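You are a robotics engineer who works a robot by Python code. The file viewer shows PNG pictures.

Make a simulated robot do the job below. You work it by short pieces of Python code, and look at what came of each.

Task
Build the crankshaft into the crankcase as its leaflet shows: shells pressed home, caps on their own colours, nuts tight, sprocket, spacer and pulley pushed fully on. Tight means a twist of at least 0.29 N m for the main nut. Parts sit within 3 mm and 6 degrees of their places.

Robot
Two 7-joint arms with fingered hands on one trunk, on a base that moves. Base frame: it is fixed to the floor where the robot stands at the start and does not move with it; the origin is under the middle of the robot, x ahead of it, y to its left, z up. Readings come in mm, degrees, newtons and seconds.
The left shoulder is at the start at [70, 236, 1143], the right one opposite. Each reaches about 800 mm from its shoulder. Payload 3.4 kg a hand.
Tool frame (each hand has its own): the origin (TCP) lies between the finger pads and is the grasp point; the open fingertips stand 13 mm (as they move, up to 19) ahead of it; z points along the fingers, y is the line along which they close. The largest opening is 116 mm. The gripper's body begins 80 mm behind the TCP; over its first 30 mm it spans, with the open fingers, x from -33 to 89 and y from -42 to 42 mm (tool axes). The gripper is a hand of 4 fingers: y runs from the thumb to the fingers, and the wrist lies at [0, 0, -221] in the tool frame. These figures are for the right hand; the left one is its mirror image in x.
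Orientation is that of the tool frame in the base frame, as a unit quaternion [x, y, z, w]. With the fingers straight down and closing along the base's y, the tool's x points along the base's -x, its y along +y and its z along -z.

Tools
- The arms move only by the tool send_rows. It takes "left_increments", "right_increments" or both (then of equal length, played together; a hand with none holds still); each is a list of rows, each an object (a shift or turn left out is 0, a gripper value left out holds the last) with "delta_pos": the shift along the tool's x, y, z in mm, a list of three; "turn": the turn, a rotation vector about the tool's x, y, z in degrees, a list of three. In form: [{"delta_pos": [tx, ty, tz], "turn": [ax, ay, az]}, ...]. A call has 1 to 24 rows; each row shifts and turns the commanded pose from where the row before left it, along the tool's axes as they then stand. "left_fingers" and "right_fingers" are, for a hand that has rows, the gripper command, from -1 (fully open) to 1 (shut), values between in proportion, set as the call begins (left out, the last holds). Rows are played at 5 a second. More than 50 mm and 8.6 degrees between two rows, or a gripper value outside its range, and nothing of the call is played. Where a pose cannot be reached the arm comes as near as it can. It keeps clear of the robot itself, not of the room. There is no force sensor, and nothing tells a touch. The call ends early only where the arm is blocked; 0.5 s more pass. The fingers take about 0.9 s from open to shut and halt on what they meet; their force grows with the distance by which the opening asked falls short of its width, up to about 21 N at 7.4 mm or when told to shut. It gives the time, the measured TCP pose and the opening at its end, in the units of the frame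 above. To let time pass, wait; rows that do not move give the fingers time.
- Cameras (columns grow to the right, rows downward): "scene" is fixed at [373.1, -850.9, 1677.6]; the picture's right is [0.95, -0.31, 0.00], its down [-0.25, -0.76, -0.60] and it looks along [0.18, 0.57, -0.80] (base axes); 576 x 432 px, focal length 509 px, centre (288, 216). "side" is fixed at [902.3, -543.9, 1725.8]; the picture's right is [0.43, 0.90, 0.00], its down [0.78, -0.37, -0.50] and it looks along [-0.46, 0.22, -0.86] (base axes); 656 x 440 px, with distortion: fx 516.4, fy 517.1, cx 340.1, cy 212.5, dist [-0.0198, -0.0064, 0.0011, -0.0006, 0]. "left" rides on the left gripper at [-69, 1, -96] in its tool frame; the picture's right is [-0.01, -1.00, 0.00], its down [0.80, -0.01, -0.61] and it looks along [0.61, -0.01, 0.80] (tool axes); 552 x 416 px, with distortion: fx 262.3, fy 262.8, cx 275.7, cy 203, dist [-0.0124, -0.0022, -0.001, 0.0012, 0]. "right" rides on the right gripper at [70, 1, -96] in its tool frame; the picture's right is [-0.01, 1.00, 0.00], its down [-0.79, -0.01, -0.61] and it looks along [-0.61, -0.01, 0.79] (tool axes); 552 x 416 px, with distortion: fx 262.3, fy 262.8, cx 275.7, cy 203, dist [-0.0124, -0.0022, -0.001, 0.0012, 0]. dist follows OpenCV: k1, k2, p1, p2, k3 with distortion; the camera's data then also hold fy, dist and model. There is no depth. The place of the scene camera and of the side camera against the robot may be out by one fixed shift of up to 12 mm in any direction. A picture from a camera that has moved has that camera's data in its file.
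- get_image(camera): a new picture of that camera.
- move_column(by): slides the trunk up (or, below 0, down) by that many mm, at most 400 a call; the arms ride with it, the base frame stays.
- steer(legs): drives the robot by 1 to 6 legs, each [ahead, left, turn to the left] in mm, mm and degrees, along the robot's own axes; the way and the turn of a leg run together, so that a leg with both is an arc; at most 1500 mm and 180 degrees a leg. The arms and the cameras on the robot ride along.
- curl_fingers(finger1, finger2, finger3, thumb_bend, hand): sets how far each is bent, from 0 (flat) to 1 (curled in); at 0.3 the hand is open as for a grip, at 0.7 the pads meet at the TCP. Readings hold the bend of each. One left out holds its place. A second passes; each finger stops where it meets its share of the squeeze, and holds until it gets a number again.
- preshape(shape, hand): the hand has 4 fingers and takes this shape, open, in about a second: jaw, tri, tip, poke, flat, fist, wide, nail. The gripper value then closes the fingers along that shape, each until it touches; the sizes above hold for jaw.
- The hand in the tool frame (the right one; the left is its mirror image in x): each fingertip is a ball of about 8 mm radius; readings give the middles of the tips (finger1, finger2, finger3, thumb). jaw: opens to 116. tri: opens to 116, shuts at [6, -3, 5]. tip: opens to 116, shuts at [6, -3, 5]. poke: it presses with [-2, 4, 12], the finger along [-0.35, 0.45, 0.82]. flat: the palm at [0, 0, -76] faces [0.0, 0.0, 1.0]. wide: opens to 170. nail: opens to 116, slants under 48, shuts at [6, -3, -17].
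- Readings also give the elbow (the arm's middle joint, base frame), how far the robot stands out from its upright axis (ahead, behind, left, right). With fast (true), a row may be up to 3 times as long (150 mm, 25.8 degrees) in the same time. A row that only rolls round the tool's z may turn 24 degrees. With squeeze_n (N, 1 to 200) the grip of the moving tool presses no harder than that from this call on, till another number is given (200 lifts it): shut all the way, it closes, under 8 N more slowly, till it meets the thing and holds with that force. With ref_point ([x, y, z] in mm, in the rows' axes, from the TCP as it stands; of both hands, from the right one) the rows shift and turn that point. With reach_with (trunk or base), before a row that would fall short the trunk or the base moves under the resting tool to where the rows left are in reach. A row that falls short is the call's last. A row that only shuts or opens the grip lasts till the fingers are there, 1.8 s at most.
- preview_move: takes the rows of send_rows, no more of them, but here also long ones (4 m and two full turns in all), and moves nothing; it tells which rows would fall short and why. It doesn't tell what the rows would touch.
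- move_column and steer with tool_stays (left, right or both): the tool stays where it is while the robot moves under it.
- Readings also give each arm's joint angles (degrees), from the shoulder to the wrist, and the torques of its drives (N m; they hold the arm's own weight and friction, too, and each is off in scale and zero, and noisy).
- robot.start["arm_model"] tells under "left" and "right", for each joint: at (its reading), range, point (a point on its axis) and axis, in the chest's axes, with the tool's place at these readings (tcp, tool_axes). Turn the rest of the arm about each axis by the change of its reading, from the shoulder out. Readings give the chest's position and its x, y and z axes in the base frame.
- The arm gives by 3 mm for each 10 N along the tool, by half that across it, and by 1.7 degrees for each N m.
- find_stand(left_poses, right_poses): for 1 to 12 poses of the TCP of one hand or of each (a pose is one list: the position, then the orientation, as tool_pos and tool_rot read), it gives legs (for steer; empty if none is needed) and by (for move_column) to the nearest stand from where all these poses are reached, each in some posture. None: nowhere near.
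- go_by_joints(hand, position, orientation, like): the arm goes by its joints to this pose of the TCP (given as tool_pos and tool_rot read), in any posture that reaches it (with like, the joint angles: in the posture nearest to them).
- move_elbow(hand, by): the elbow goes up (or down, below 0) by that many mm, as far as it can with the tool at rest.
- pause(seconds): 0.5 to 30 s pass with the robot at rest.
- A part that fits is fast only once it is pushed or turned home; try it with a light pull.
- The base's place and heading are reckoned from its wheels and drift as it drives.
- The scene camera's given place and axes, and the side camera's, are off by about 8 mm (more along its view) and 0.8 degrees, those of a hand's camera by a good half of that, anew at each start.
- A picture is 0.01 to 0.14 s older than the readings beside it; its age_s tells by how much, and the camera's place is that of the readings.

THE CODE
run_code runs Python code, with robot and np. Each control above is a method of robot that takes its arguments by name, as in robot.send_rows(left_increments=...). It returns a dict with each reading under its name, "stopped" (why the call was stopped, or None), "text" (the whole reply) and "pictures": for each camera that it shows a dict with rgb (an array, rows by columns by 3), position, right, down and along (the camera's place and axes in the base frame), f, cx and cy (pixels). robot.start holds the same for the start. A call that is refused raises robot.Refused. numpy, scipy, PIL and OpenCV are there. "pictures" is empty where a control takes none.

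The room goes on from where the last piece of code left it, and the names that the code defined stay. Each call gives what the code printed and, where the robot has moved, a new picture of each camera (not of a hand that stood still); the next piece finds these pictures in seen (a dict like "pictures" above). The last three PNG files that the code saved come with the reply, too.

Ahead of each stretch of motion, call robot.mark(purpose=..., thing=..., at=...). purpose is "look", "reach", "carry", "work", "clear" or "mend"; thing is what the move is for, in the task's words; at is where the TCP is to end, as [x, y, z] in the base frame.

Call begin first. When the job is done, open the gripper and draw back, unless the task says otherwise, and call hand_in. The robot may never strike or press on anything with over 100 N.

Request:
begin()

```text
The code runs in /workdir/runs/start0.
clock: 0.0
left_tool_pos: [410.3, -24.8, 1123.5]
left_tool_rot: [0.0, 1.0, 0.001, 0.0]
left_grip_width: 115.9
left_shape: jaw
left_bend: [0.3, 0.3, 0.3, 0.3]
left_fingertips: [[-19.2, 65.8, 4.4], [19.2, 65.9, 5.0], [18.5, -65.8, 5.6], [-18.6, -65.3, 4.7]]
left_joint angles: [107.5, 8.5, -73.7, 82.6, -74.3, 110.2, -10.6]
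left_joint torques: [7.97, 1.42, 5.07, -1.26, -0.1, -0.06, 0.0]
left_elbow: [331.6, 248.4, 1236.0]
right_tool_pos: [297.8, -460.8, 1145.5]
right_tool_rot: [0.0, 1.0, 0.001, -0.001]
right_grip_width: 115.8
right_shape: jaw
right_bend: [0.3, 0.3, 0.3, 0.3]
right_fingertips: [[19.4, 65.7, 5.6], [-19.5, 66.7, 5.5], [-18.8, -65.9, 5.1], [18.5, -66.1, 5.1]]
right_joint angles: [44.4, 111.0, -13.8, 107.6, -63.8, 114.8, 102.8]
right_joint torques: [3.4, 7.72, 4.99, -1.6, 0.02, 0.04, 0.01]
right_elbow: [25.1, -495.3, 1226.2]
trunk travel left (down, up): [-650.0, 290.0]
robot x, y, heading: [1.8, -1.4, -0.1]
stands out: [506.0, 263.0, 314.0, 562.0]
chest position: [3.0, -2.8, 1143.6]
chest axes: [[1.0, 0.0, -0.002], [0.0, 1.0, 0.0017], [0.002, -0.0017, 1.0]]
at 0 s; pictures: scene, right, left, side
```

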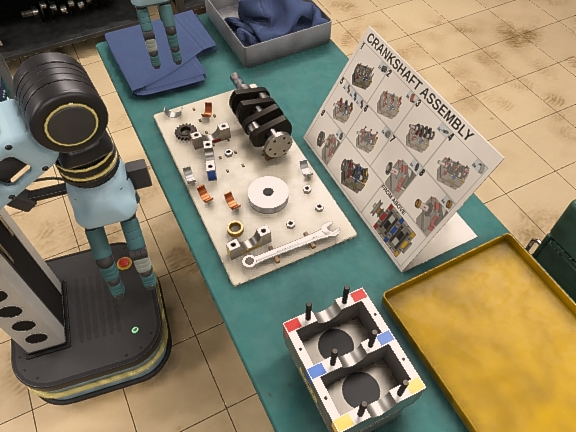

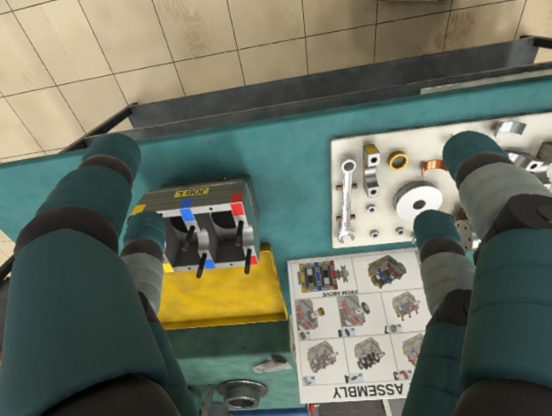

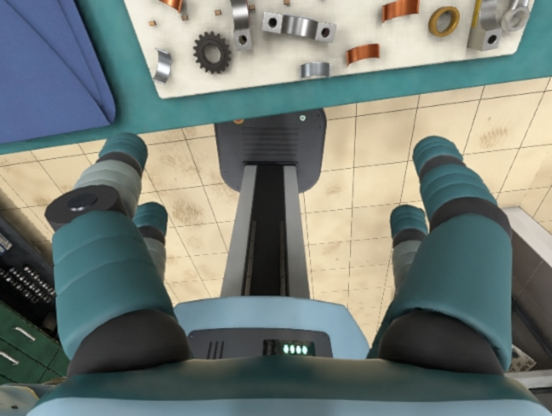

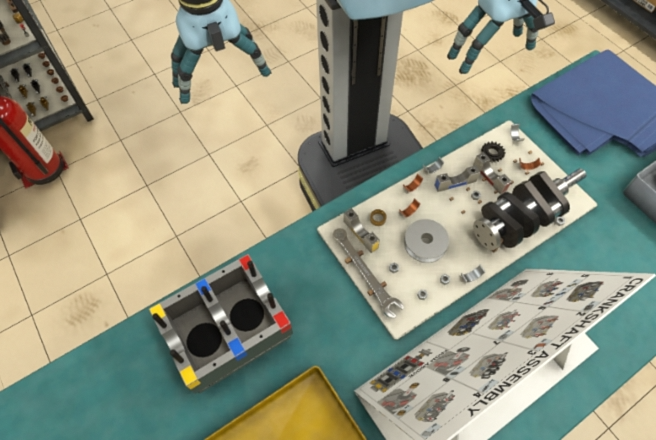

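```python
import cv2, json
from PIL import Image
print(robot.start.keys())
for k,v in robot.start.items():
    if k not in('pictures','text'): print(k, v)
P=robot.start['pictures']
for k in P:
    print(k,{a:b for a,b in P[k].items() if a!='rgb'})
def up(img,box,s,name):
    x0,y0,x1,y1=box
    c=img[y0:y1,x0:x1]
    c=cv2.resize(c,None,fx=s,fy=s,interpolation=cv2.INTER_CUBIC)
    Image.fromarray(c).save(name)
up(P['scene']['rgb'],(290,15,520,285),5,'a.png')
up(P['scene']['rgb'],(140,60,370,295),5,'b.png')
up(P['side']['rgb'],(300,110,610,350),4,'c.png')
```

```text
dict_keys(['stopped', 'text', 'clock', 'left_tool_pos', 'left_tool_rot', 'left_grip_width', 'left_shape', 'left_bend', 'left_fingertips', 'left_joint angles', 'left_joint torques', 'left_elbow', 'right_tool_pos', 'right_tool_rot', 'right_grip_width', 'right_shape', 'right_bend', 'right_fingertips', 'right_joint angles', 'right_joint torques', 'right_elbow', 'trunk travel left (down, up)', 'robot x, y, heading', 'stands out', 'chest position', 'chest axes', 'pictures', 'arm_model'])
stopped None
clock 0.0
left_tool_pos [410.3, -24.8, 1123.5]
left_tool_rot [0.0, 1.0, 0.001, 0.0]
left_grip_width 115.9
left_shape jaw
left_bend [0.3, 0.3, 0.3, 0.3]
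left_fingertips [[-19.2, 65.8, 4.4], [19.2, 65.9, 5.0], [18.5, -65.8, 5.6], [-18.6, -65.3, 4.7]]
left_joint angles [107.5, 8.5, -73.7, 82.6, -74.3, 110.2, -10.6]
left_joint torques [7.97, 1.42, 5.07, -1.26, -0.1, -0.06, 0.0]
left_elbow [331.6, 248.4, 1236.0]
right_tool_pos [297.8, -460.8, 1145.5]
right_tool_rot [0.0, 1.0, 0.001, -0.001]
right_grip_width 115.8
right_shape jaw
right_bend [0.3, 0.3, 0.3, 0.3]
right_fingertips [[19.4, 65.7, 5.6], [-19.5, 66.7, 5.5], [-18.8, -65.9, 5.1], [18.5, -66.1, 5.1]]
right_joint angles [44.4, 111.0, -13.8, 107.6, -63.8, 114.8, 102.8]
right_joint torques [3.4, 7.72, 4.99, -1.6, 0.02, 0.04, 0.01]
right_elbow [25.1, -495.3, 1226.2]
trunk travel left (down, up) [-650.0, 290.0]
robot x, y, heading [1.8, -1.4, -0.1]
stands out [506.0, 263.0, 314.0, 562.0]
chest position [3.0, -2.8, 1143.6]
chest axes [[1.0, 0.0, -0.002], [0.0, 1.0, 0.0017], [0.002, -0.0017, 1.0]]
arm_model {'left': {'at': [107.52, 8.52, -73.75, 82.61, -74.25, 110.16, -10.6], 'range': [[-66.0, 170.0], [-23.0, 147.0], [-147.0, 147.0], [2.0, 144.0], [-164.0, 164.0], [-115.0, 115.0], [-172.0, 172.0]], 'point': [[67.7, 171.1, -0.1], [67.7, 238.0, -0.2], [145.1, 250.2, 24.4], [327.0, 251.5, 90.6], [370.2, 169.7, 131.7], [405.7, -20.6, 203.4], [405.8, -20.7, 148.4]], 'axis': [[0.0, -1.0, 0.0017], [-0.303, 0.0016, 0.953], [-0.9425, -0.1487, -0.2994], [0.3304, -0.2783, -0.9019], [-0.1716, 0.9219, -0.3473], [0.983, 0.1838, 0.0024], [-0.0029, 0.0024, 1.0]], 'slides': [False, False, False, False, False, False, False], 'tcp': [406.3, -21.1, -18.0], 'tool_axes': [[-1.0, 0.0001, -0.0029], [0.0001, 1.0, -0.0024], [0.0029, -0.0024, -1.0]]}, 'right': {'at': [44.44, 110.96, -13.78, 107.6, -63.82, 114.76, 102.79], 'range': [[-66.0, 170.0], [-23.0, 147.0], [-147.0, 147.0], [2.0, 144.0], [-164.0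, 164.0], [-115.0, 115.0], [-172.0, 172.0]], 'point': [[67.7, -167.3, 0.5], [67.7, -234.2, 0.6], [47.2, -310.8, 21.7], [23.4, -491.9, 85.7], [109.8, -498.5, 138.2], [292.3, -456.8, 225.1], [292.5, -457.0, 170.1]], 'axis': [[0.0, -1.0, 0.0017], [-0.7126, -0.0012, -0.7016], [-0.2509, -0.9334, 0.2564], [-0.4666, 0.3487, 0.8128], [0.8843, 0.2019, 0.421], [-0.2214, 0.9752, -0.0026], [0.003, -0.002, -1.0]], 'slides': [False, False, False, False, False, False, False], 'tcp': [293.0, -457.3, 3.7], 'tool_axes': [[-1.0, -0.0001, -0.003], [-0.0001, 1.0, -0.002], [0.003, -0.002, -1.0]]}}
scene {'position': array([ 373.1, -850.9, 1677.6]), 'right': array([ 0.952 , -0.3062,  0.    ]), 'down': array([-0.2458, -0.7643, -0.5961]), 'along': array([ 0.1825,  0.5675, -0.8029]), 'f': 509.1, 'cx': 288.0, 'cy': 216.0, 'age_s': 0.051}
right {'position': array([ 229. , -458.9, 1239.7]), 'right': array([ 9.9e-03,  1.0e+00, -7.0e-04]), 'down': array([ 0.7947, -0.0073,  0.607 ]), 'along': array([ 0.607 , -0.0065, -0.7948]), 'f': 262.3, 'cx': 275.7, 'cy': 203.0, 'fy': 262.8, 'dist': array([-0.0124, -0.0022, -0.001 ,  0.0012,  0.    ]), 'model': 'radial', 'age_s': 0.031}
left {'position': array([ 480.8,  -23.5, 1220.4]), 'right': array([ 0.0091, -1.    , -0.0022]), 'down': array([-0.7933, -0.0086,  0.6088]), 'along': array([-0.6088, -0.0038, -0.7934]), 'f': 262.3, 'cx': 275.7, 'cy': 203.0, 'fy': 262.8, 'dist': array([-0.0124, -0.0022, -0.001 ,  0.0012,  0.    ]), 'model': 'radial', 'age_s': 0.031}
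side {'position': array([ 902.3, -543.9, 1725.8]), 'right': array([0.426 , 0.9047, 0.    ]), 'down': array([ 0.7809, -0.3677, -0.5049]), 'along': array([-0.4568,  0.2151, -0.8632]), 'f': 516.4, 'cx': 340.1, 'cy': 212.5, 'fy': 517.1, 'dist': array([-0.0198, -0.0064,  0.0011, -0.0006,  0.    ]), 'model': 'radial', 'age_s': 0.047}
at 0 s; pictures: a.png, b.png, c.png
```

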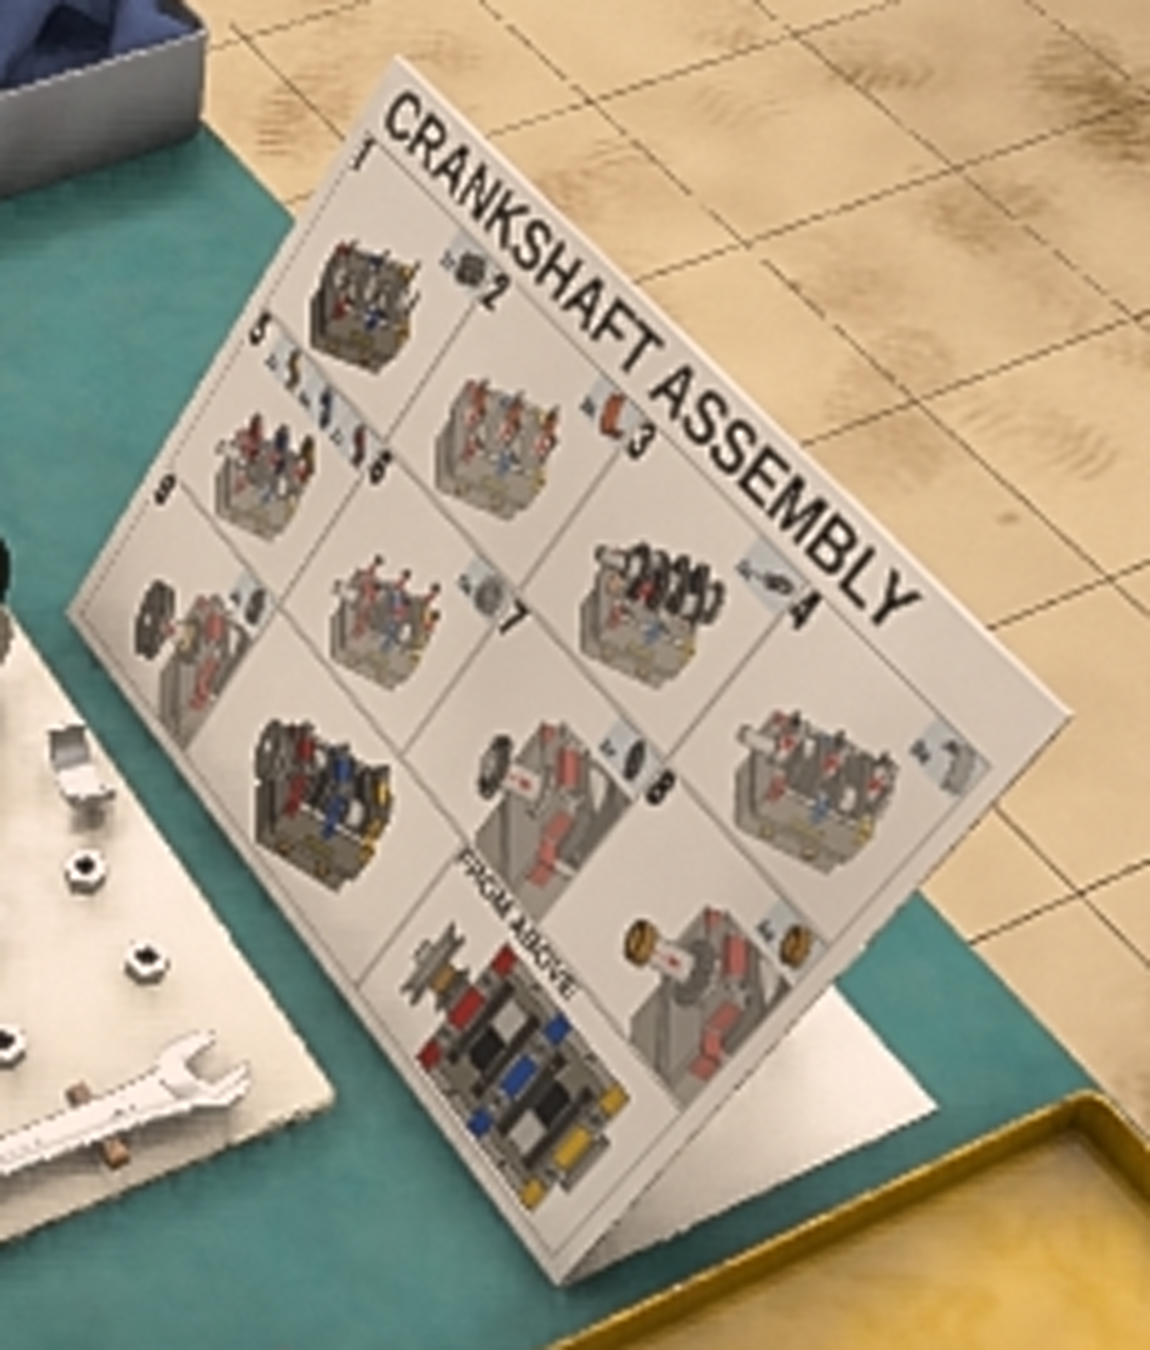

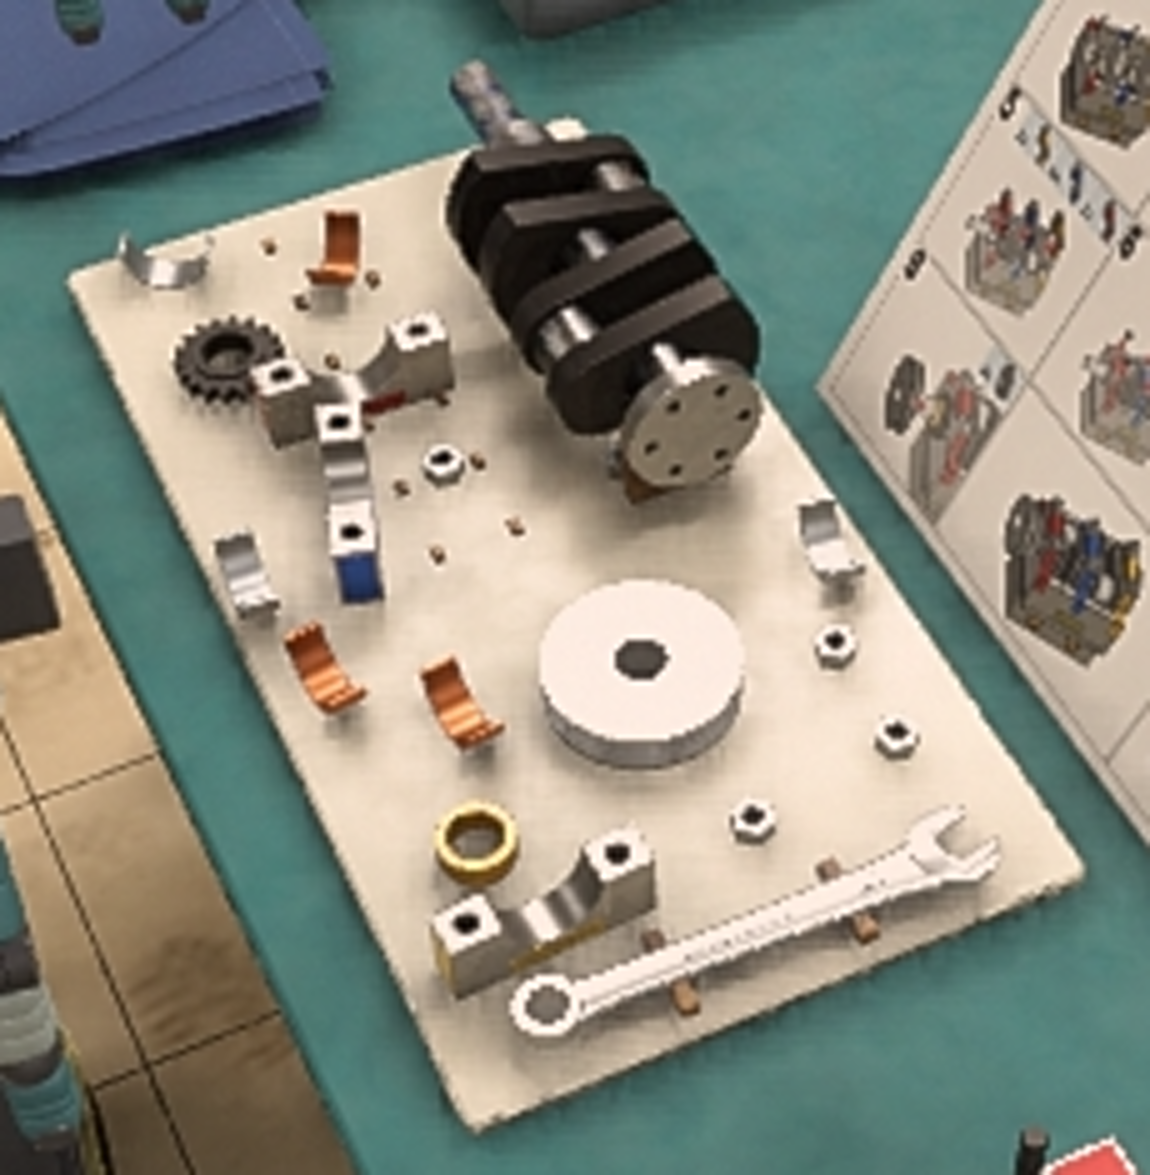

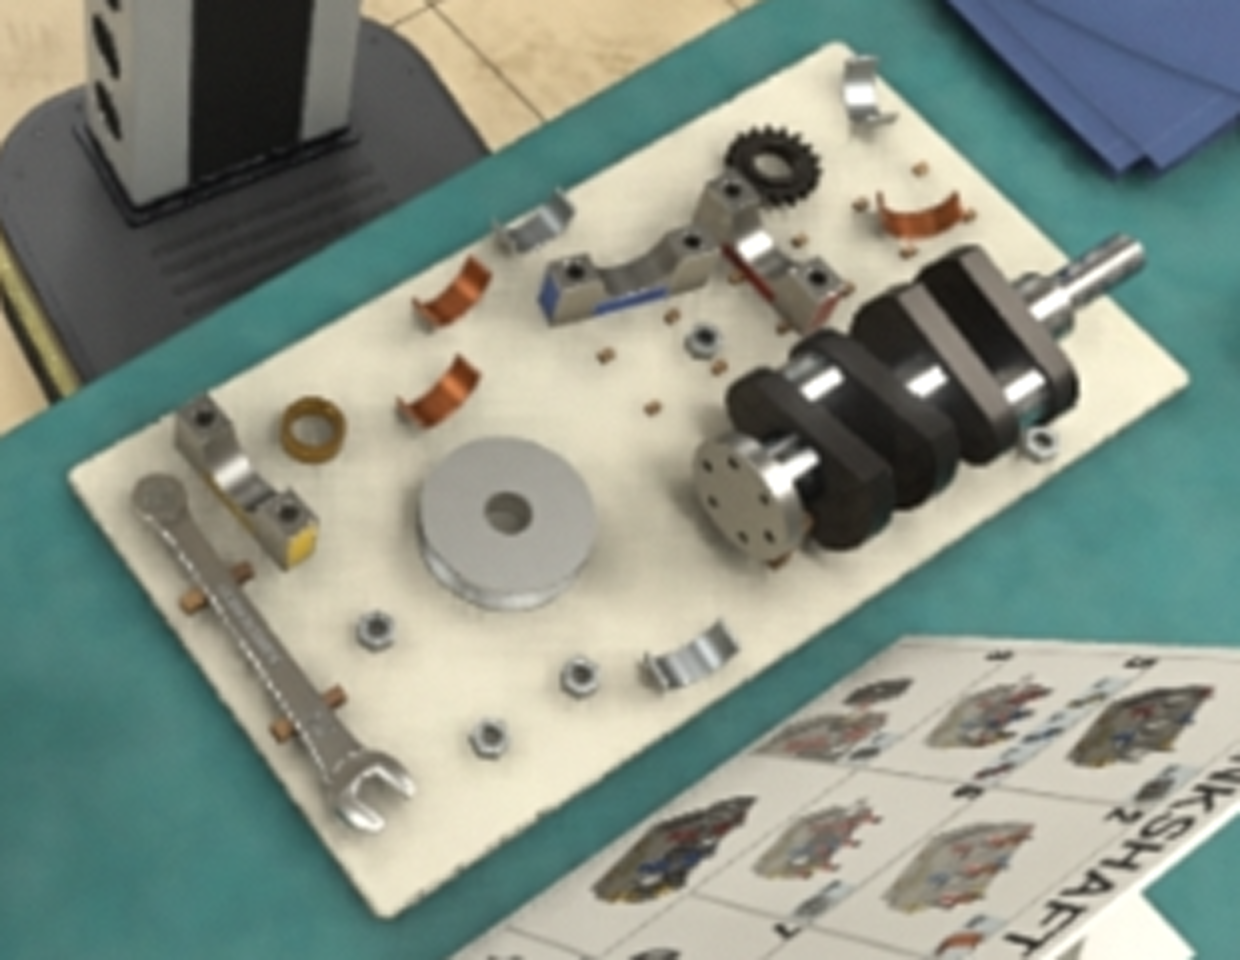

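```python
import time
def avg(cam,n=6):
    ims=[];
    for i in range(n):
        r=robot.get_image(camera=cam)
        p=r['pictures'][cam]
        ims.append(p['rgb'].astype(float))
    p=dict(p); p['rgb']=np.clip(np.mean(ims,0),0,255).astype(np.uint8)
    print(cam,'std',np.std(ims,0).mean(), 'clock', r.get('clock'))
    return p
S0={c:avg(c) for c in ['scene','side','left','right']}
src=np.float32([[290+400/5,15+55/5],[290+1073/5,15+713/5],[290+562/5,15+1285/5],[290+66/5,15+612/5]])-0.5
dst=np.float32([[0,0],[1500,0],[1500,1150],[0,1150]])
H=cv2.getPerspectiveTransform(src,dst)
Image.fromarray(cv2.warpPerspective(S0['scene']['rgb'],H,(1500,1150),flags=cv2.INTER_LANCZOS4)).save('a.png')
up(S0['right']['rgb'][::-1,::-1].copy(),(120,5,280,175),7,'b.png')
up(S0['scene']['rgb'],(270,275,440,432),7,'c.png')
```

```text
scene std 0.6615947576130731 clock None
side std 0.6790008901788892 clock None
left std 4.3229082978876034 clock None
right std 3.599682967769427 clock None
at 0 s; pictures: a.png, b.png, c.png
```

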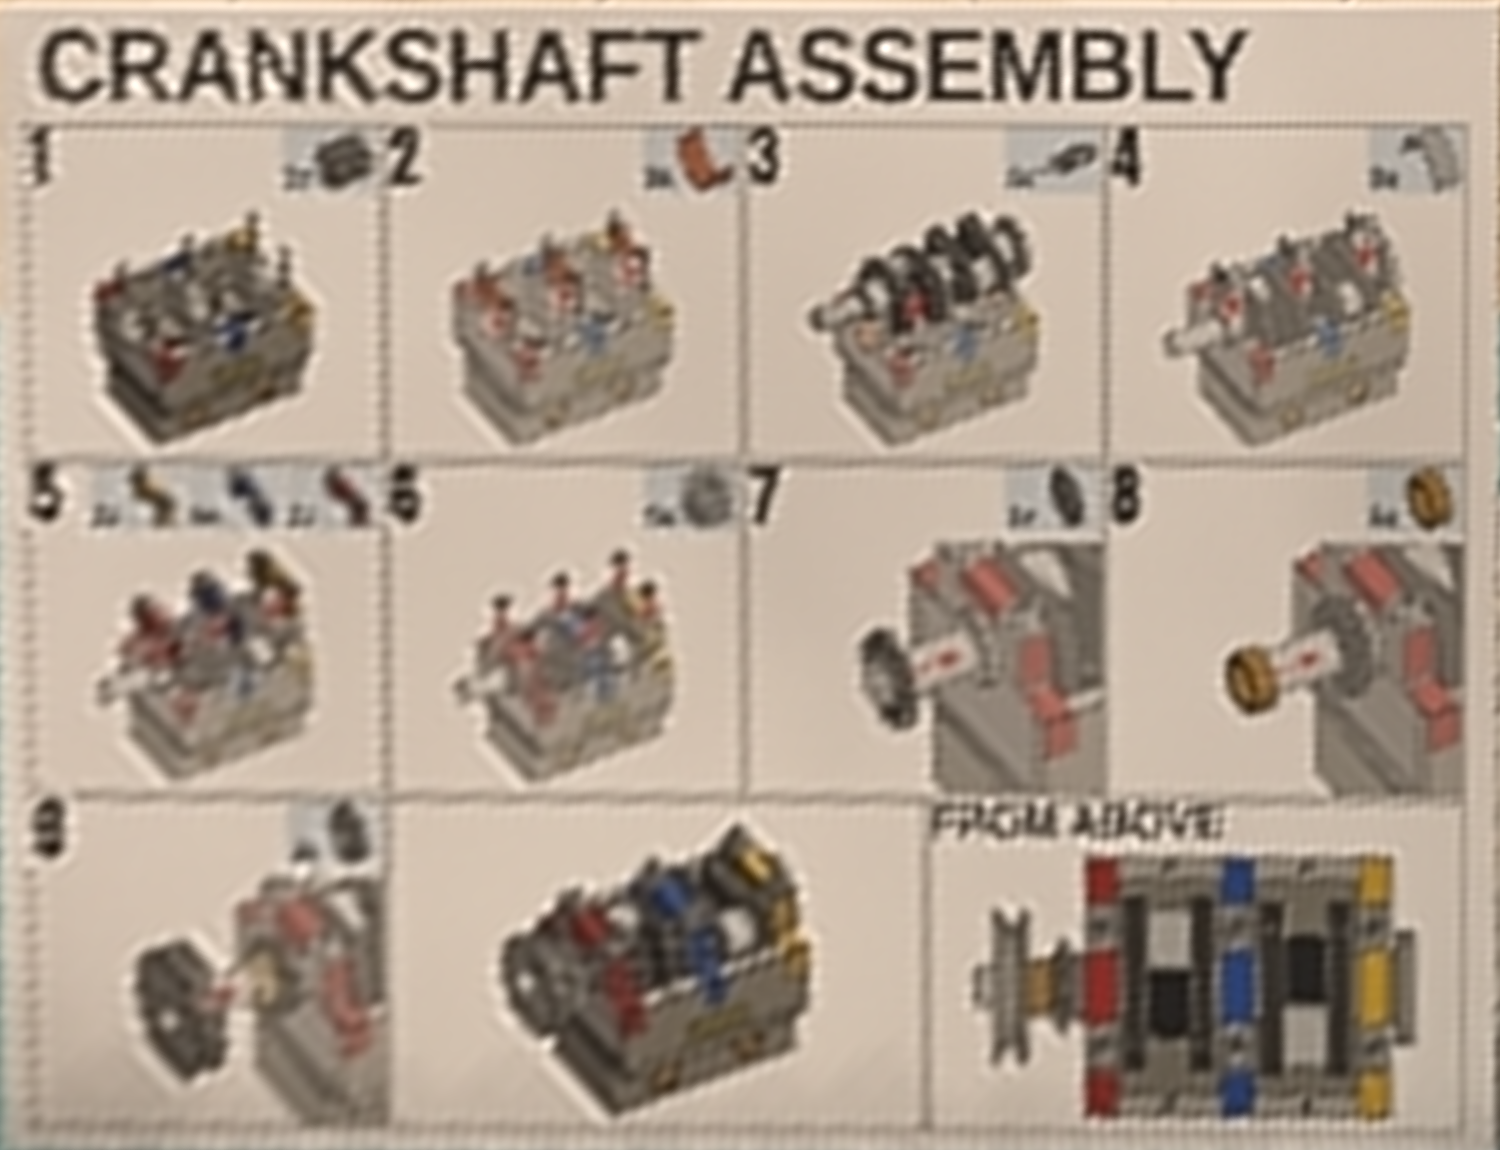

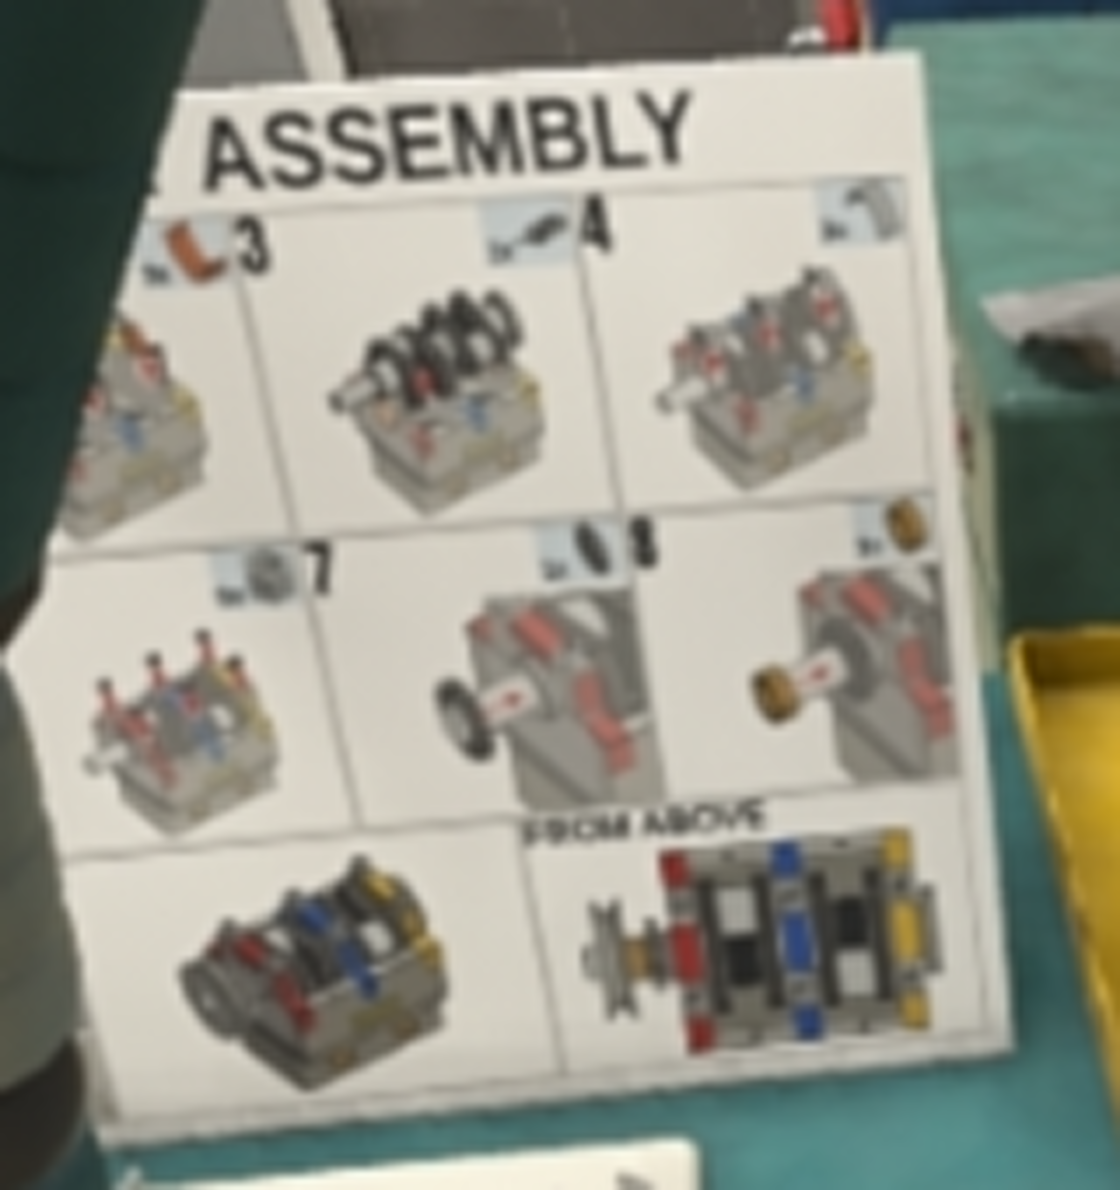

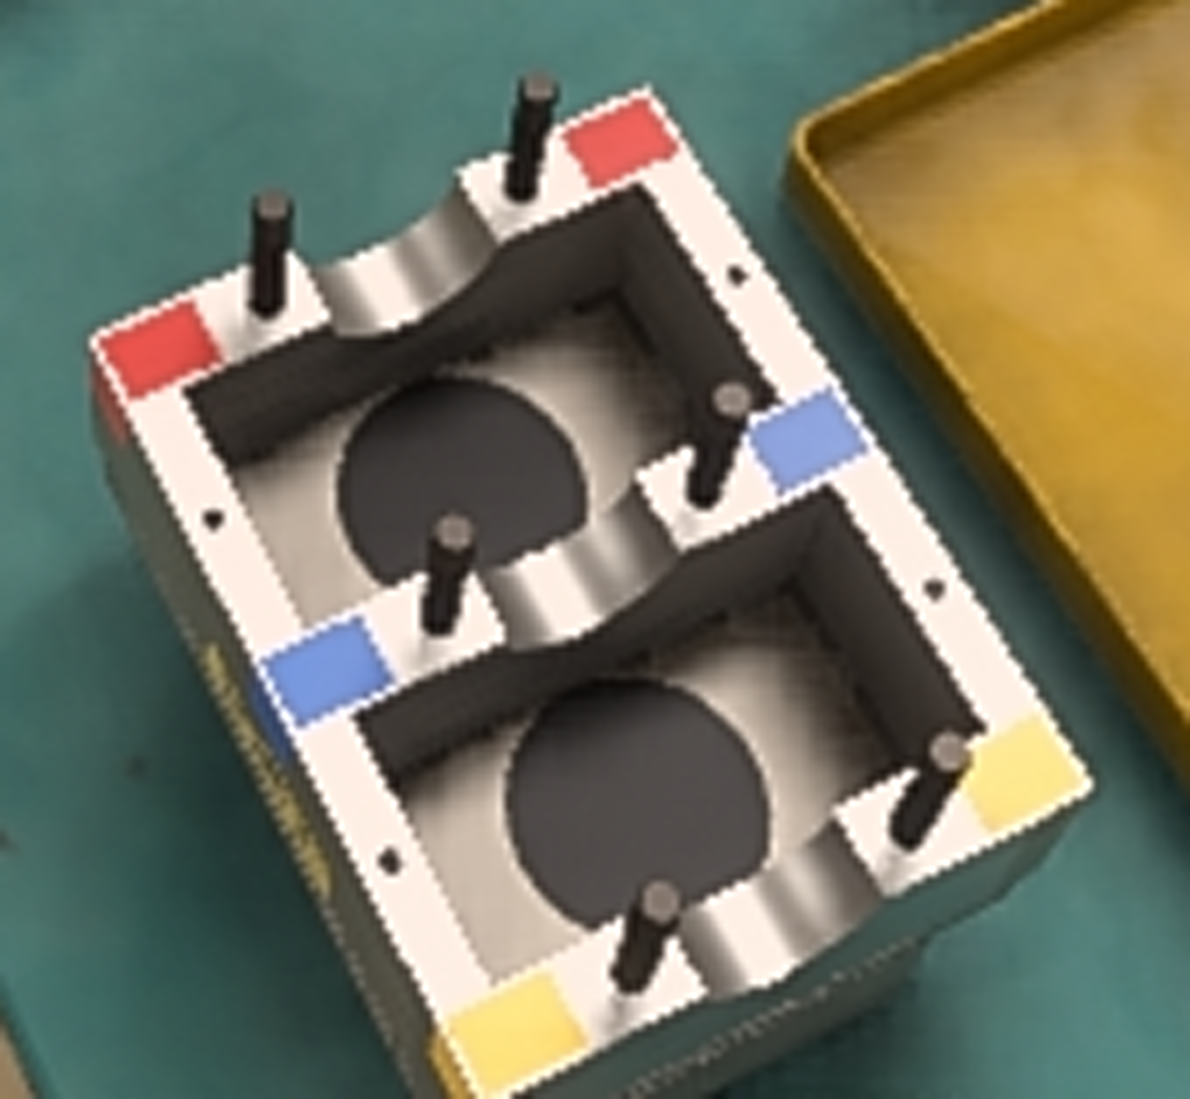

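```python
from scipy.spatial.transform import Rotation as Rot
from scipy.optimize import least_squares
np.set_printoptions(precision=2,suppress=True,linewidth=160)
def camR(p): return np.array([p['right'],p['down'],p['along']],float)
def Kd(p):
    return np.array([[p['f'],0,p['cx']],[0,p.get('fy',p['f']),p['cy']],[0,0,1.]]), np.array(p.get('dist',np.zeros(5)),float)
def proj(p,X):
    X=np.atleast_2d(np.array(X,float)); Y=(X-p['position'])@camR(p).T
    K,d=Kd(p); x=Y[:,0]/Y[:,2]; y=Y[:,1]/Y[:,2]; r2=x*x+y*y
    k=1+d[0]*r2+d[1]*r2**2+d[4]*r2**3
    xd=x*k+2*d[2]*x*y+d[3]*(r2+2*x*x); yd=y*k+d[2]*(r2+2*y*y)+2*d[3]*x*y
    return np.stack([K[0,0]*xd+K[0,2],K[1,1]*yd+K[1,2]],1)
def ray(p,uv):
    K,d=Kd(p); n=cv2.undistortPoints(np.array(uv,float).reshape(-1,1,2),K,d).reshape(-1,2)
    v=np.c_[n,np.ones(len(n))]@camR(p); return v/np.linalg.norm(v,axis=1,keepdims=True)
def onz(p,uv,z):
    v=ray(p,uv); t=(z-p['position'][2])/v[:,2]; return (p['position']+v*t[:,None]).squeeze()
def tri(obs):
    A=np.zeros((3,3));b=np.zeros(3)
    for p,uv in obs:
        v=ray(p,uv)[0]; M=np.eye(3)-np.outer(v,v); A+=M; b+=M@p['position']
    X=np.linalg.solve(A,b)
    return X,[ (proj(p,X)[0]-uv).round(1) for p,uv in obs]
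def zoom(p,box,s,name,pts=None,lines=None,grid=10,gamma=1.0):
    img=p['rgb'] if isinstance(p,dict) else p
    x0,y0,x1,y1=box
    x0=max(0,int(x0));y0=max(0,int(y0));x1=min(img.shape[1],int(x1));y1=min(img.shape[0],int(y1))
    c=cv2.resize(img[y0:y1,x0:x1],None,fx=s,fy=s,interpolation=cv2.INTER_CUBIC)
    if gamma!=1: c=(255*(c/255.)**gamma).astype(np.uint8)
    c=np.ascontiguousarray(c)
    # pixel coordinates: u=0 is the left edge of the picture, (pixel centres at .5)
    f=lambda u:(int(round((u[0]-x0)*s)),int(round((u[1]-y0)*s)))
    if grid:
        for x in range((x0//grid+1)*grid,x1,grid):
            cv2.line(c,f((x,y0)),(f((x,y0))[0],8),(255,255,0),1); cv2.putText(c,str(x),(f((x,y0))[0]-12,20),0,0.38,(255,255,0),1)
        for y in range((y0//grid+1)*grid,y1,grid):
            cv2.line(c,f((x0,y)),(8,f((x0,y))[1]),(255,255,0),1); cv2.putText(c,str(y),(10,f((x0,y))[1]+4),0,0.38,(255,255,0),1)
    if pts is not None:
        for u in pts: cv2.drawMarker(c,f(u),(255,0,255),cv2.MARKER_CROSS,9,1)
    if lines is not None:
        for L in lines:
            for a,b in zip(L[:-1],L[1:]): cv2.line(c,f(a),f(b),(0,255,0),1,cv2.LINE_AA)
    if name: Image.fromarray(c).save(name)
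    return c
zoom(S0['side'],(140,245,300,400),7,'a.png')
zoom(S0['right'],(120,165,280,290),7,'b.png')
zoom(S0['left'],(120,0,540,110),3.5,'c.png',grid=20)
```

```text
at 0 s; pictures: a.png, b.png, c.png
```

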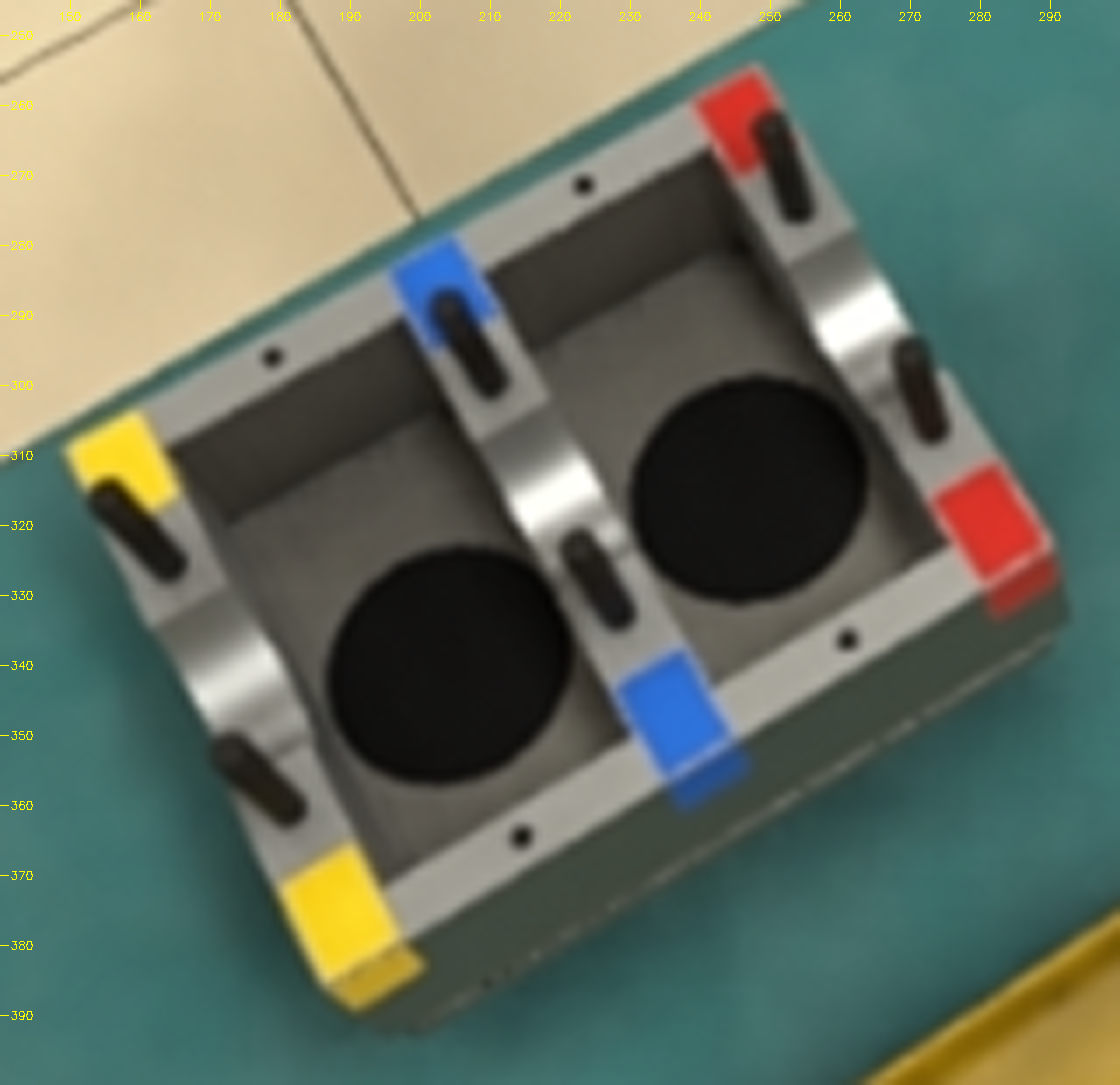

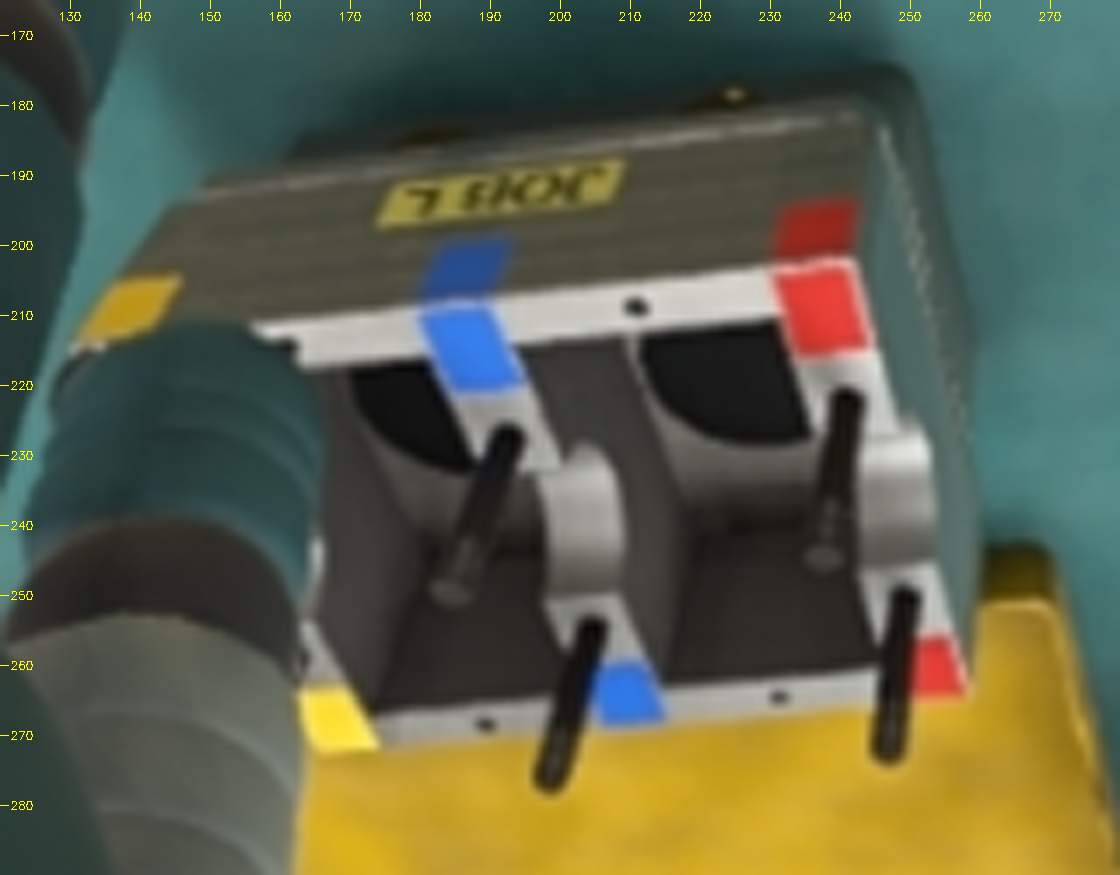

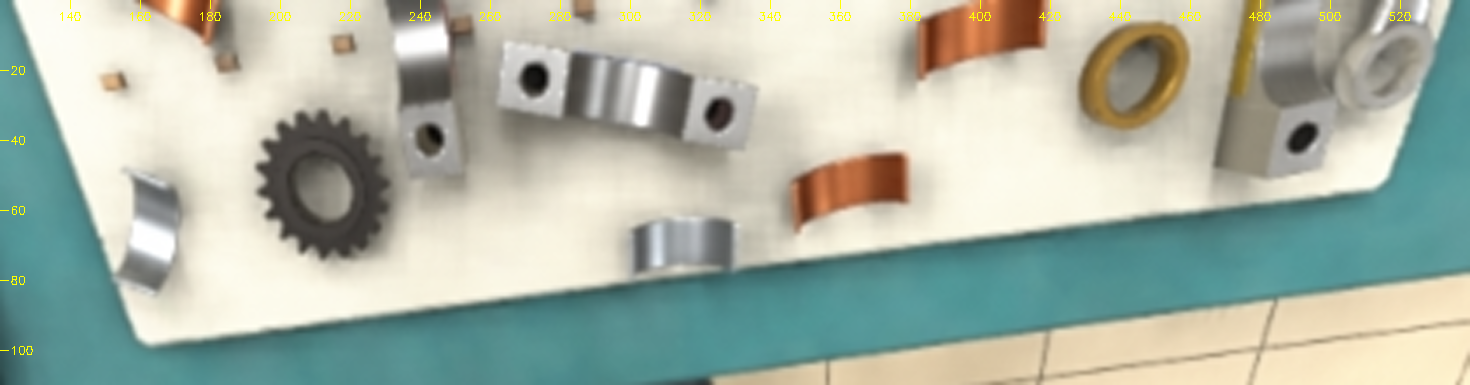

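```python
def Z(x0,y0,s): return lambda u,v:np.array([x0+u/s,y0+v/s])
a=Z(270,275,7);b=Z(140,245,7);c=Z(120,165,7)
OB={}
def add(n,**k):
    OB.setdefault(n,{}).update(k)
add('hNR',scene=a(213,519),side=b(584,185),right=c(637,306))
add('hFR',scene=a(736,273),side=b(848,639),right=c(780,697))
add('hNY',scene=a(389,862),side=b(273,357))
add('hFY',scene=a(934,588),side=b(521,836),right=c(486,724))
add('tRN',scene=a(273,208),side=b(769,127),right=c(824,556))
add('tRF',scene=a(538,90),side=b(910,352),right=c(888,750))
add('tBN',scene=a(453,532),side=b(448,304),right=c(452,592))
add('tBF',scene=a(731,398),side=b(578,546),right=c(551,780))
add('tYN',scene=a(659,900),side=b(107,495))
add('tYF',scene=a(948,750),side=b(231,750))
add('cRN',scene=a(93,338),side=b(757,64),right=c(855,257))
add('cRF',scene=a(650,90),side=b(1054,545),right=c(970,695))
add('cYF',scene=a(1093,785),side=b(325,985))
a=Z(140,60,5);b=Z(300,110,4);l=Z(120,0,3.5)
add('capY_N',scene=a(466,922),side=b(204,418),left=l(1302,137))
add('capY_F',scene=a(617,853),side=b(289,513))
add('capB_R',scene=a(352,531),side=b(575,271),left=l(719,114))
add('capB_L',scene=a(339,421),side=b(692,242),left=l(534,78))
add('capR_N',scene=a(281,374),side=b(732,190),left=l(429,138))
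add('capR_F',scene=a(418,329),side=b(818,277))
add('pulley',scene=a(642,659),side=b(508,513))
add('spacer',scene=a(476,838),side=b(313,425),left=l(1137,72))
add('sprock',scene=a(229,353),side=b(773,162),left=l(322,187))
add('nut1',scene=a(753,818),side=b(376,627))
add('nut2',scene=a(897,734),side=b(489,737))
add('nut3',scene=a(836,642),side=b(579,675))
add('nut4',scene=a(443,460),side=b(704,339))
add('peg1',scene=a(269,244),side=b(920,167),left=l(113,81))
add('peg2',scene=a(437,552),side=b(605,354))
add('peg3',scene=a(515,524),side=b(653,407))
add('trayNL',scene=a(68,280),side=b(838,40),left=l(143,347))
add('trayNR',scene=a(477,1128),side=b(68,474),left=l(1385,188))
add('trayFR',scene=a(1085,872),side=b(386,917))
add('nose',scene=a(468,75),side=b(1135,252))
add('flange',scene=a(697,427),side=b(742,500))
add('ring',scene=a(548,1005),side=b(161,497),left=l(1388,70))
for n,o in OB.items():
    X,r=tri([(S0[k],uv) for k,uv in o.items()])
    X2,r2=tri([(S0[k],uv) for k,uv in o.items() if k in('scene','side')])
    print(n,X,X2,r)
zoom(S0['right'],(320,100,552,260),5,'a.png')
```

```text
hNR [ 489.12 -566.83  911.62] [ 488.57 -567.57  911.24] [array([2.6, 1.6]), array([ 2.1, -2.4]), array([-0.9, -0.5])]
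hFR [ 623.59 -548.57  914.27] [ 623.34 -549.23  914.34] [array([2.3, 1.6]), array([ 2.2, -2.6]), array([-0.6, -0.2])]
hNY [ 499.67 -649.88  910.64] [ 499.67 -649.88  910.64] [array([2.3, 2.1]), array([ 1.7, -2.2])]
hFY [ 634.73 -631.11  914.12] [ 634.44 -631.52  913.72] [array([2.4, 1.4]), array([ 2. , -2.4]), array([-0.4, -0.3])]
tRN [ 518.05 -521.36  961.56] [ 517.16 -522.03  959.8 ] [array([3. , 1.3]), array([ 2.2, -2.9]), array([-1.2, -0.9])]
tRF [ 584.13 -512.18  962.14] [ 583.62 -512.77  960.97] [array([2.6, 1.3]), array([ 2.1, -2.8]), array([-0.9, -0.6])]
tBN [ 528.89 -603.43  961.96] [ 528.17 -603.54  959.87] [array([3. , 1.4]), array([ 1.7, -2.6]), array([-0.4, -0.7])]
tBF [ 595.51 -594.3   962.38] [ 595.18 -594.69  961.77] [array([2.7, 1.7]), array([ 2.1, -2.7]), array([-0.5, -0.3])]
tYN [ 539.67 -685.88  959.64] [ 539.67 -685.88  959.64] [array([2.4, 2. ]), array([ 1.8, -2.2])]
tYF [ 606.5  -676.56  960.64] [ 606.5  -676.56  960.64] [array([2.4, 1.9]), array([ 1.9, -2.3])]
cRN [ 476.23 -516.55  910.99] [ 475.96 -517.96  911.83] [array([2.1, 1.5]), array([ 2.4, -2.4]), array([-1.4, -0.4])]
cRF [ 623.17 -497.36  914.  ] [ 622.88 -498.36  914.11] [array([2. , 1.3]), array([ 2.2, -2.6]), array([-0.9, -0.3])]
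cYF [ 647.56 -680.94  914.06] [ 647.56 -680.94  914.06] [array([2.1, 1.6]), array([ 1.6, -2.1])]
capY_N [ 443.76 -297.16  836.16] [ 442.56 -300.03  841.23] [array([2.9, 2.6]), array([ 3.1, -1.8]), array([0.2, 3.8])]
capY_F [ 507.98 -286.08  841.08] [ 507.98 -286.08  841.08] [array([2.3, 2.3]), array([ 1.6, -3. ])]
capB_R [447.16 -85.12 840.22] [445.18 -87.47 842.64] [array([3.1, 2.4]), array([ 2.8, -2.3]), array([0.8, 4.5])]
capB_L [457.04 -20.17 841.97] [454.65 -21.36 842.67] [array([3.5, 2.6]), array([ 2.8, -2.9]), array([1. , 4.8])]
capR_N [438.43  16.78 842.81] [435.56  15.8  843.31] [array([3.6, 2.5]), array([ 2.8, -2.7]), array([1.3, 5.3])]
capR_F [502.33  24.57 844.45] [502.33  24.57 844.45] [array([2.3, 2.8]), array([ 1.7, -3.6])]
pulley [ 548.34 -185.22  830.01] [ 548.34 -185.22  830.01] [array([2.3, 2.4]), array([ 1.7, -3.3])]
spacer [ 460.01 -242.22  813.12] [ 458.3  -245.75  818.5 ] [array([2.8, 2.3]), array([ 3.2, -1.5]), array([0.4, 4.7])]
sprock [419.67  61.98 819.89] [416.56  61.9  819.65] [array([3.7, 2.5]), array([ 2.5, -2.7]), array([1.1, 4.8])]
nut1 [ 570.45 -269.5   816.88] [ 570.45 -269.5   816.88] [array([2.1, 2.1]), array([ 1.5, -2.9])]
nut2 [ 642.43 -247.85  817.93] [ 642.43 -247.85  817.93] [array([2.4, 2.3]), array([ 1.8, -3.3])]
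nut3 [ 633.81 -193.93  819.82] [ 633.81 -193.93  819.82] [array([2.4, 2.4]), array([ 1.8, -3.5])]
nut4 [497.31 -34.72 817.31] [497.31 -34.72 817.31] [array([2.4, 2.8]), array([ 1.7, -3.6])]
peg1 [454.   135.7  816.52] [450.67 138.68 813.3 ] [array([3.7, 2.4]), array([ 2., -3.]), array([1. , 4.6])]
peg2 [481.57 -84.92 813.21] [481.57 -84.92 813.21] [array([2.4, 2.7]), array([ 1.7, -3.5])]
peg3 [519.51 -79.08 812.94] [519.51 -79.08 812.94] [array([2.4, 2.7]), array([ 1.7, -3.6])]
trayNL [354.08 154.67 804.04] [350.4  156.05 803.52] [array([3.6, 2.4]), array([ 1.9, -2. ]), array([0.5, 4.4])]
trayNR [ 425.51 -365.81  799.64] [ 425.5  -368.43  805.5 ] [array([1.9, 2.3]), array([ 2.6, -1.4]), array([0.6, 1.9])]
trayFR [ 695.23 -330.26  806.66] [ 695.23 -330.26  806.66] [array([2.2, 1.9]), array([ 1.6, -2.9])]
nose [566.02 171.41 863.31] [566.02 171.41 863.31] [array([2.5, 3.3]), array([ 2.2, -4.4])]
flange [602.32 -93.74 863.92] [602.32 -93.74 863.92] [array([2.4, 2.7]), array([ 1.9, -3.8])]
ring [ 465.39 -331.71  817.12] [ 464.92 -334.34  822.23] [array([2.3, 2.5]), array([ 2.8, -1.9]), array([0.5, 2.4])]
at 0 s; pictures: a.png
```

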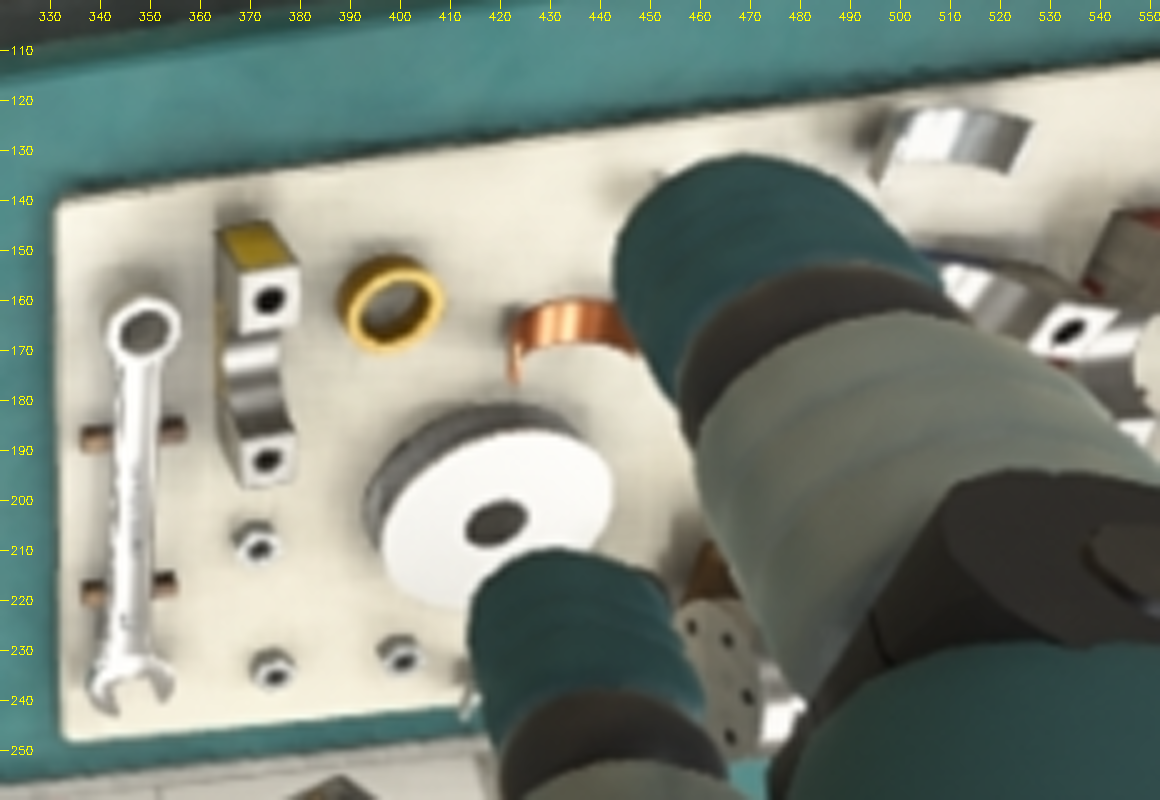

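```python
def pose(r,h):
    return np.array(r[h+'_tool_pos'],float), Rot.from_quat(r[h+'_tool_rot']).as_matrix()
def tips(r,h):
    p,R=pose(r,h); return p+np.array(r[h+'_fingertips'])@R.T
r0=robot.start
T=np.r_[tips(r0,'left'),tips(r0,'right')]
A=zoom(S0['scene'],(60,150,180,310),6,None,pts=proj(S0['scene'],T))
B=zoom(S0['scene'],(110,0,210,80),8,None,pts=proj(S0['scene'],T))
def mosaic(ims,name,horiz=True):
    if horiz:
        h=max(i.shape[0] for i in ims); o=np.concatenate([np.pad(i,((0,h-i.shape[0]),(0,4),(0,0))) for i in ims],1)
    else:
        w=max(i.shape[1] for i in ims); o=np.concatenate([np.pad(i,((0,4),(0,w-i.shape[1]),(0,0))) for i in ims],0)
    if name: Image.fromarray(o).save(name)
    return o
mosaic([A,B],'a.png')
A=zoom(S0['side'],(160,0,280,115),6,None,pts=proj(S0['side'],T))
B=zoom(S0['side'],(435,0,560,85),6,None,pts=proj(S0['side'],T))
mosaic([A,B],'b.png')
A=zoom(S0['left'],(0,0,552,416),1.6,None,pts=proj(S0['left'],T[:4]),grid=50)
B=zoom(S0['right'],(0,0,552,416),1.6,None,pts=proj(S0['right'],T[4:]),grid=50)
mosaic([A,B],'c.png')
print(proj(S0['scene'],T),proj(S0['side'],T),proj(S0['left'],T[:4]),proj(S0['right'],T[4:]))
print('table edge',onz(S0['side'],[[0,388],[300,221],[560,72]],800),onz(S0['scene'],[[100,50],[278,432]],800))
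print('base',[onz(S0['scene'],[[172,335],[163,285],[160,375]],z) for z in (100,200,300)])
```

```text
[[172.22  24.6 ]
 [152.    28.47]
 [164.23  70.94]
 [185.21  66.24]
 [114.21 212.46]
 [143.63 204.77]
 [159.22 288.71]
 [127.55 297.45]] [[534.35  47.58]
 [520.92  33.67]
 [455.88  57.05]
 [468.31  71.17]
 [257.96  58.24]
 [267.32  74.  ]
 [184.98 101.03]
 [177.95  84.59]] [[124.06 152.54]
 [149.74 219.68]
 [403.9  219.73]
 [429.91 155.92]] [[430.56 150.65]
 [405.82 221.22]
 [144.23 222.1 ]
 [116.06 155.71]]
table edge [[  479.84 -1002.6    800.  ]
 [  395.53  -396.44   800.  ]
 [  279.18   354.85   800.  ]] [[ 244.88  490.    800.  ]
 [ 422.57 -643.73  800.  ]]
base [array([[ 219.28,  -83.03,  100.  ],
       [ 222.14,  111.51,  100.  ],
       [ 159.97, -203.66,  100.  ]]), array([[ 229.03, -131.7 ,  200.  ],
       [ 231.71,   50.51,  200.  ],
       [ 173.48, -244.69,  200.  ]]), array([[ 238.78, -180.38,  300.  ],
       [ 241.28,  -10.5 ,  300.  ],
       [ 186.99, -285.72,  300.  ]])]
at 0 s; pictures: a.png, b.png, c.png
```

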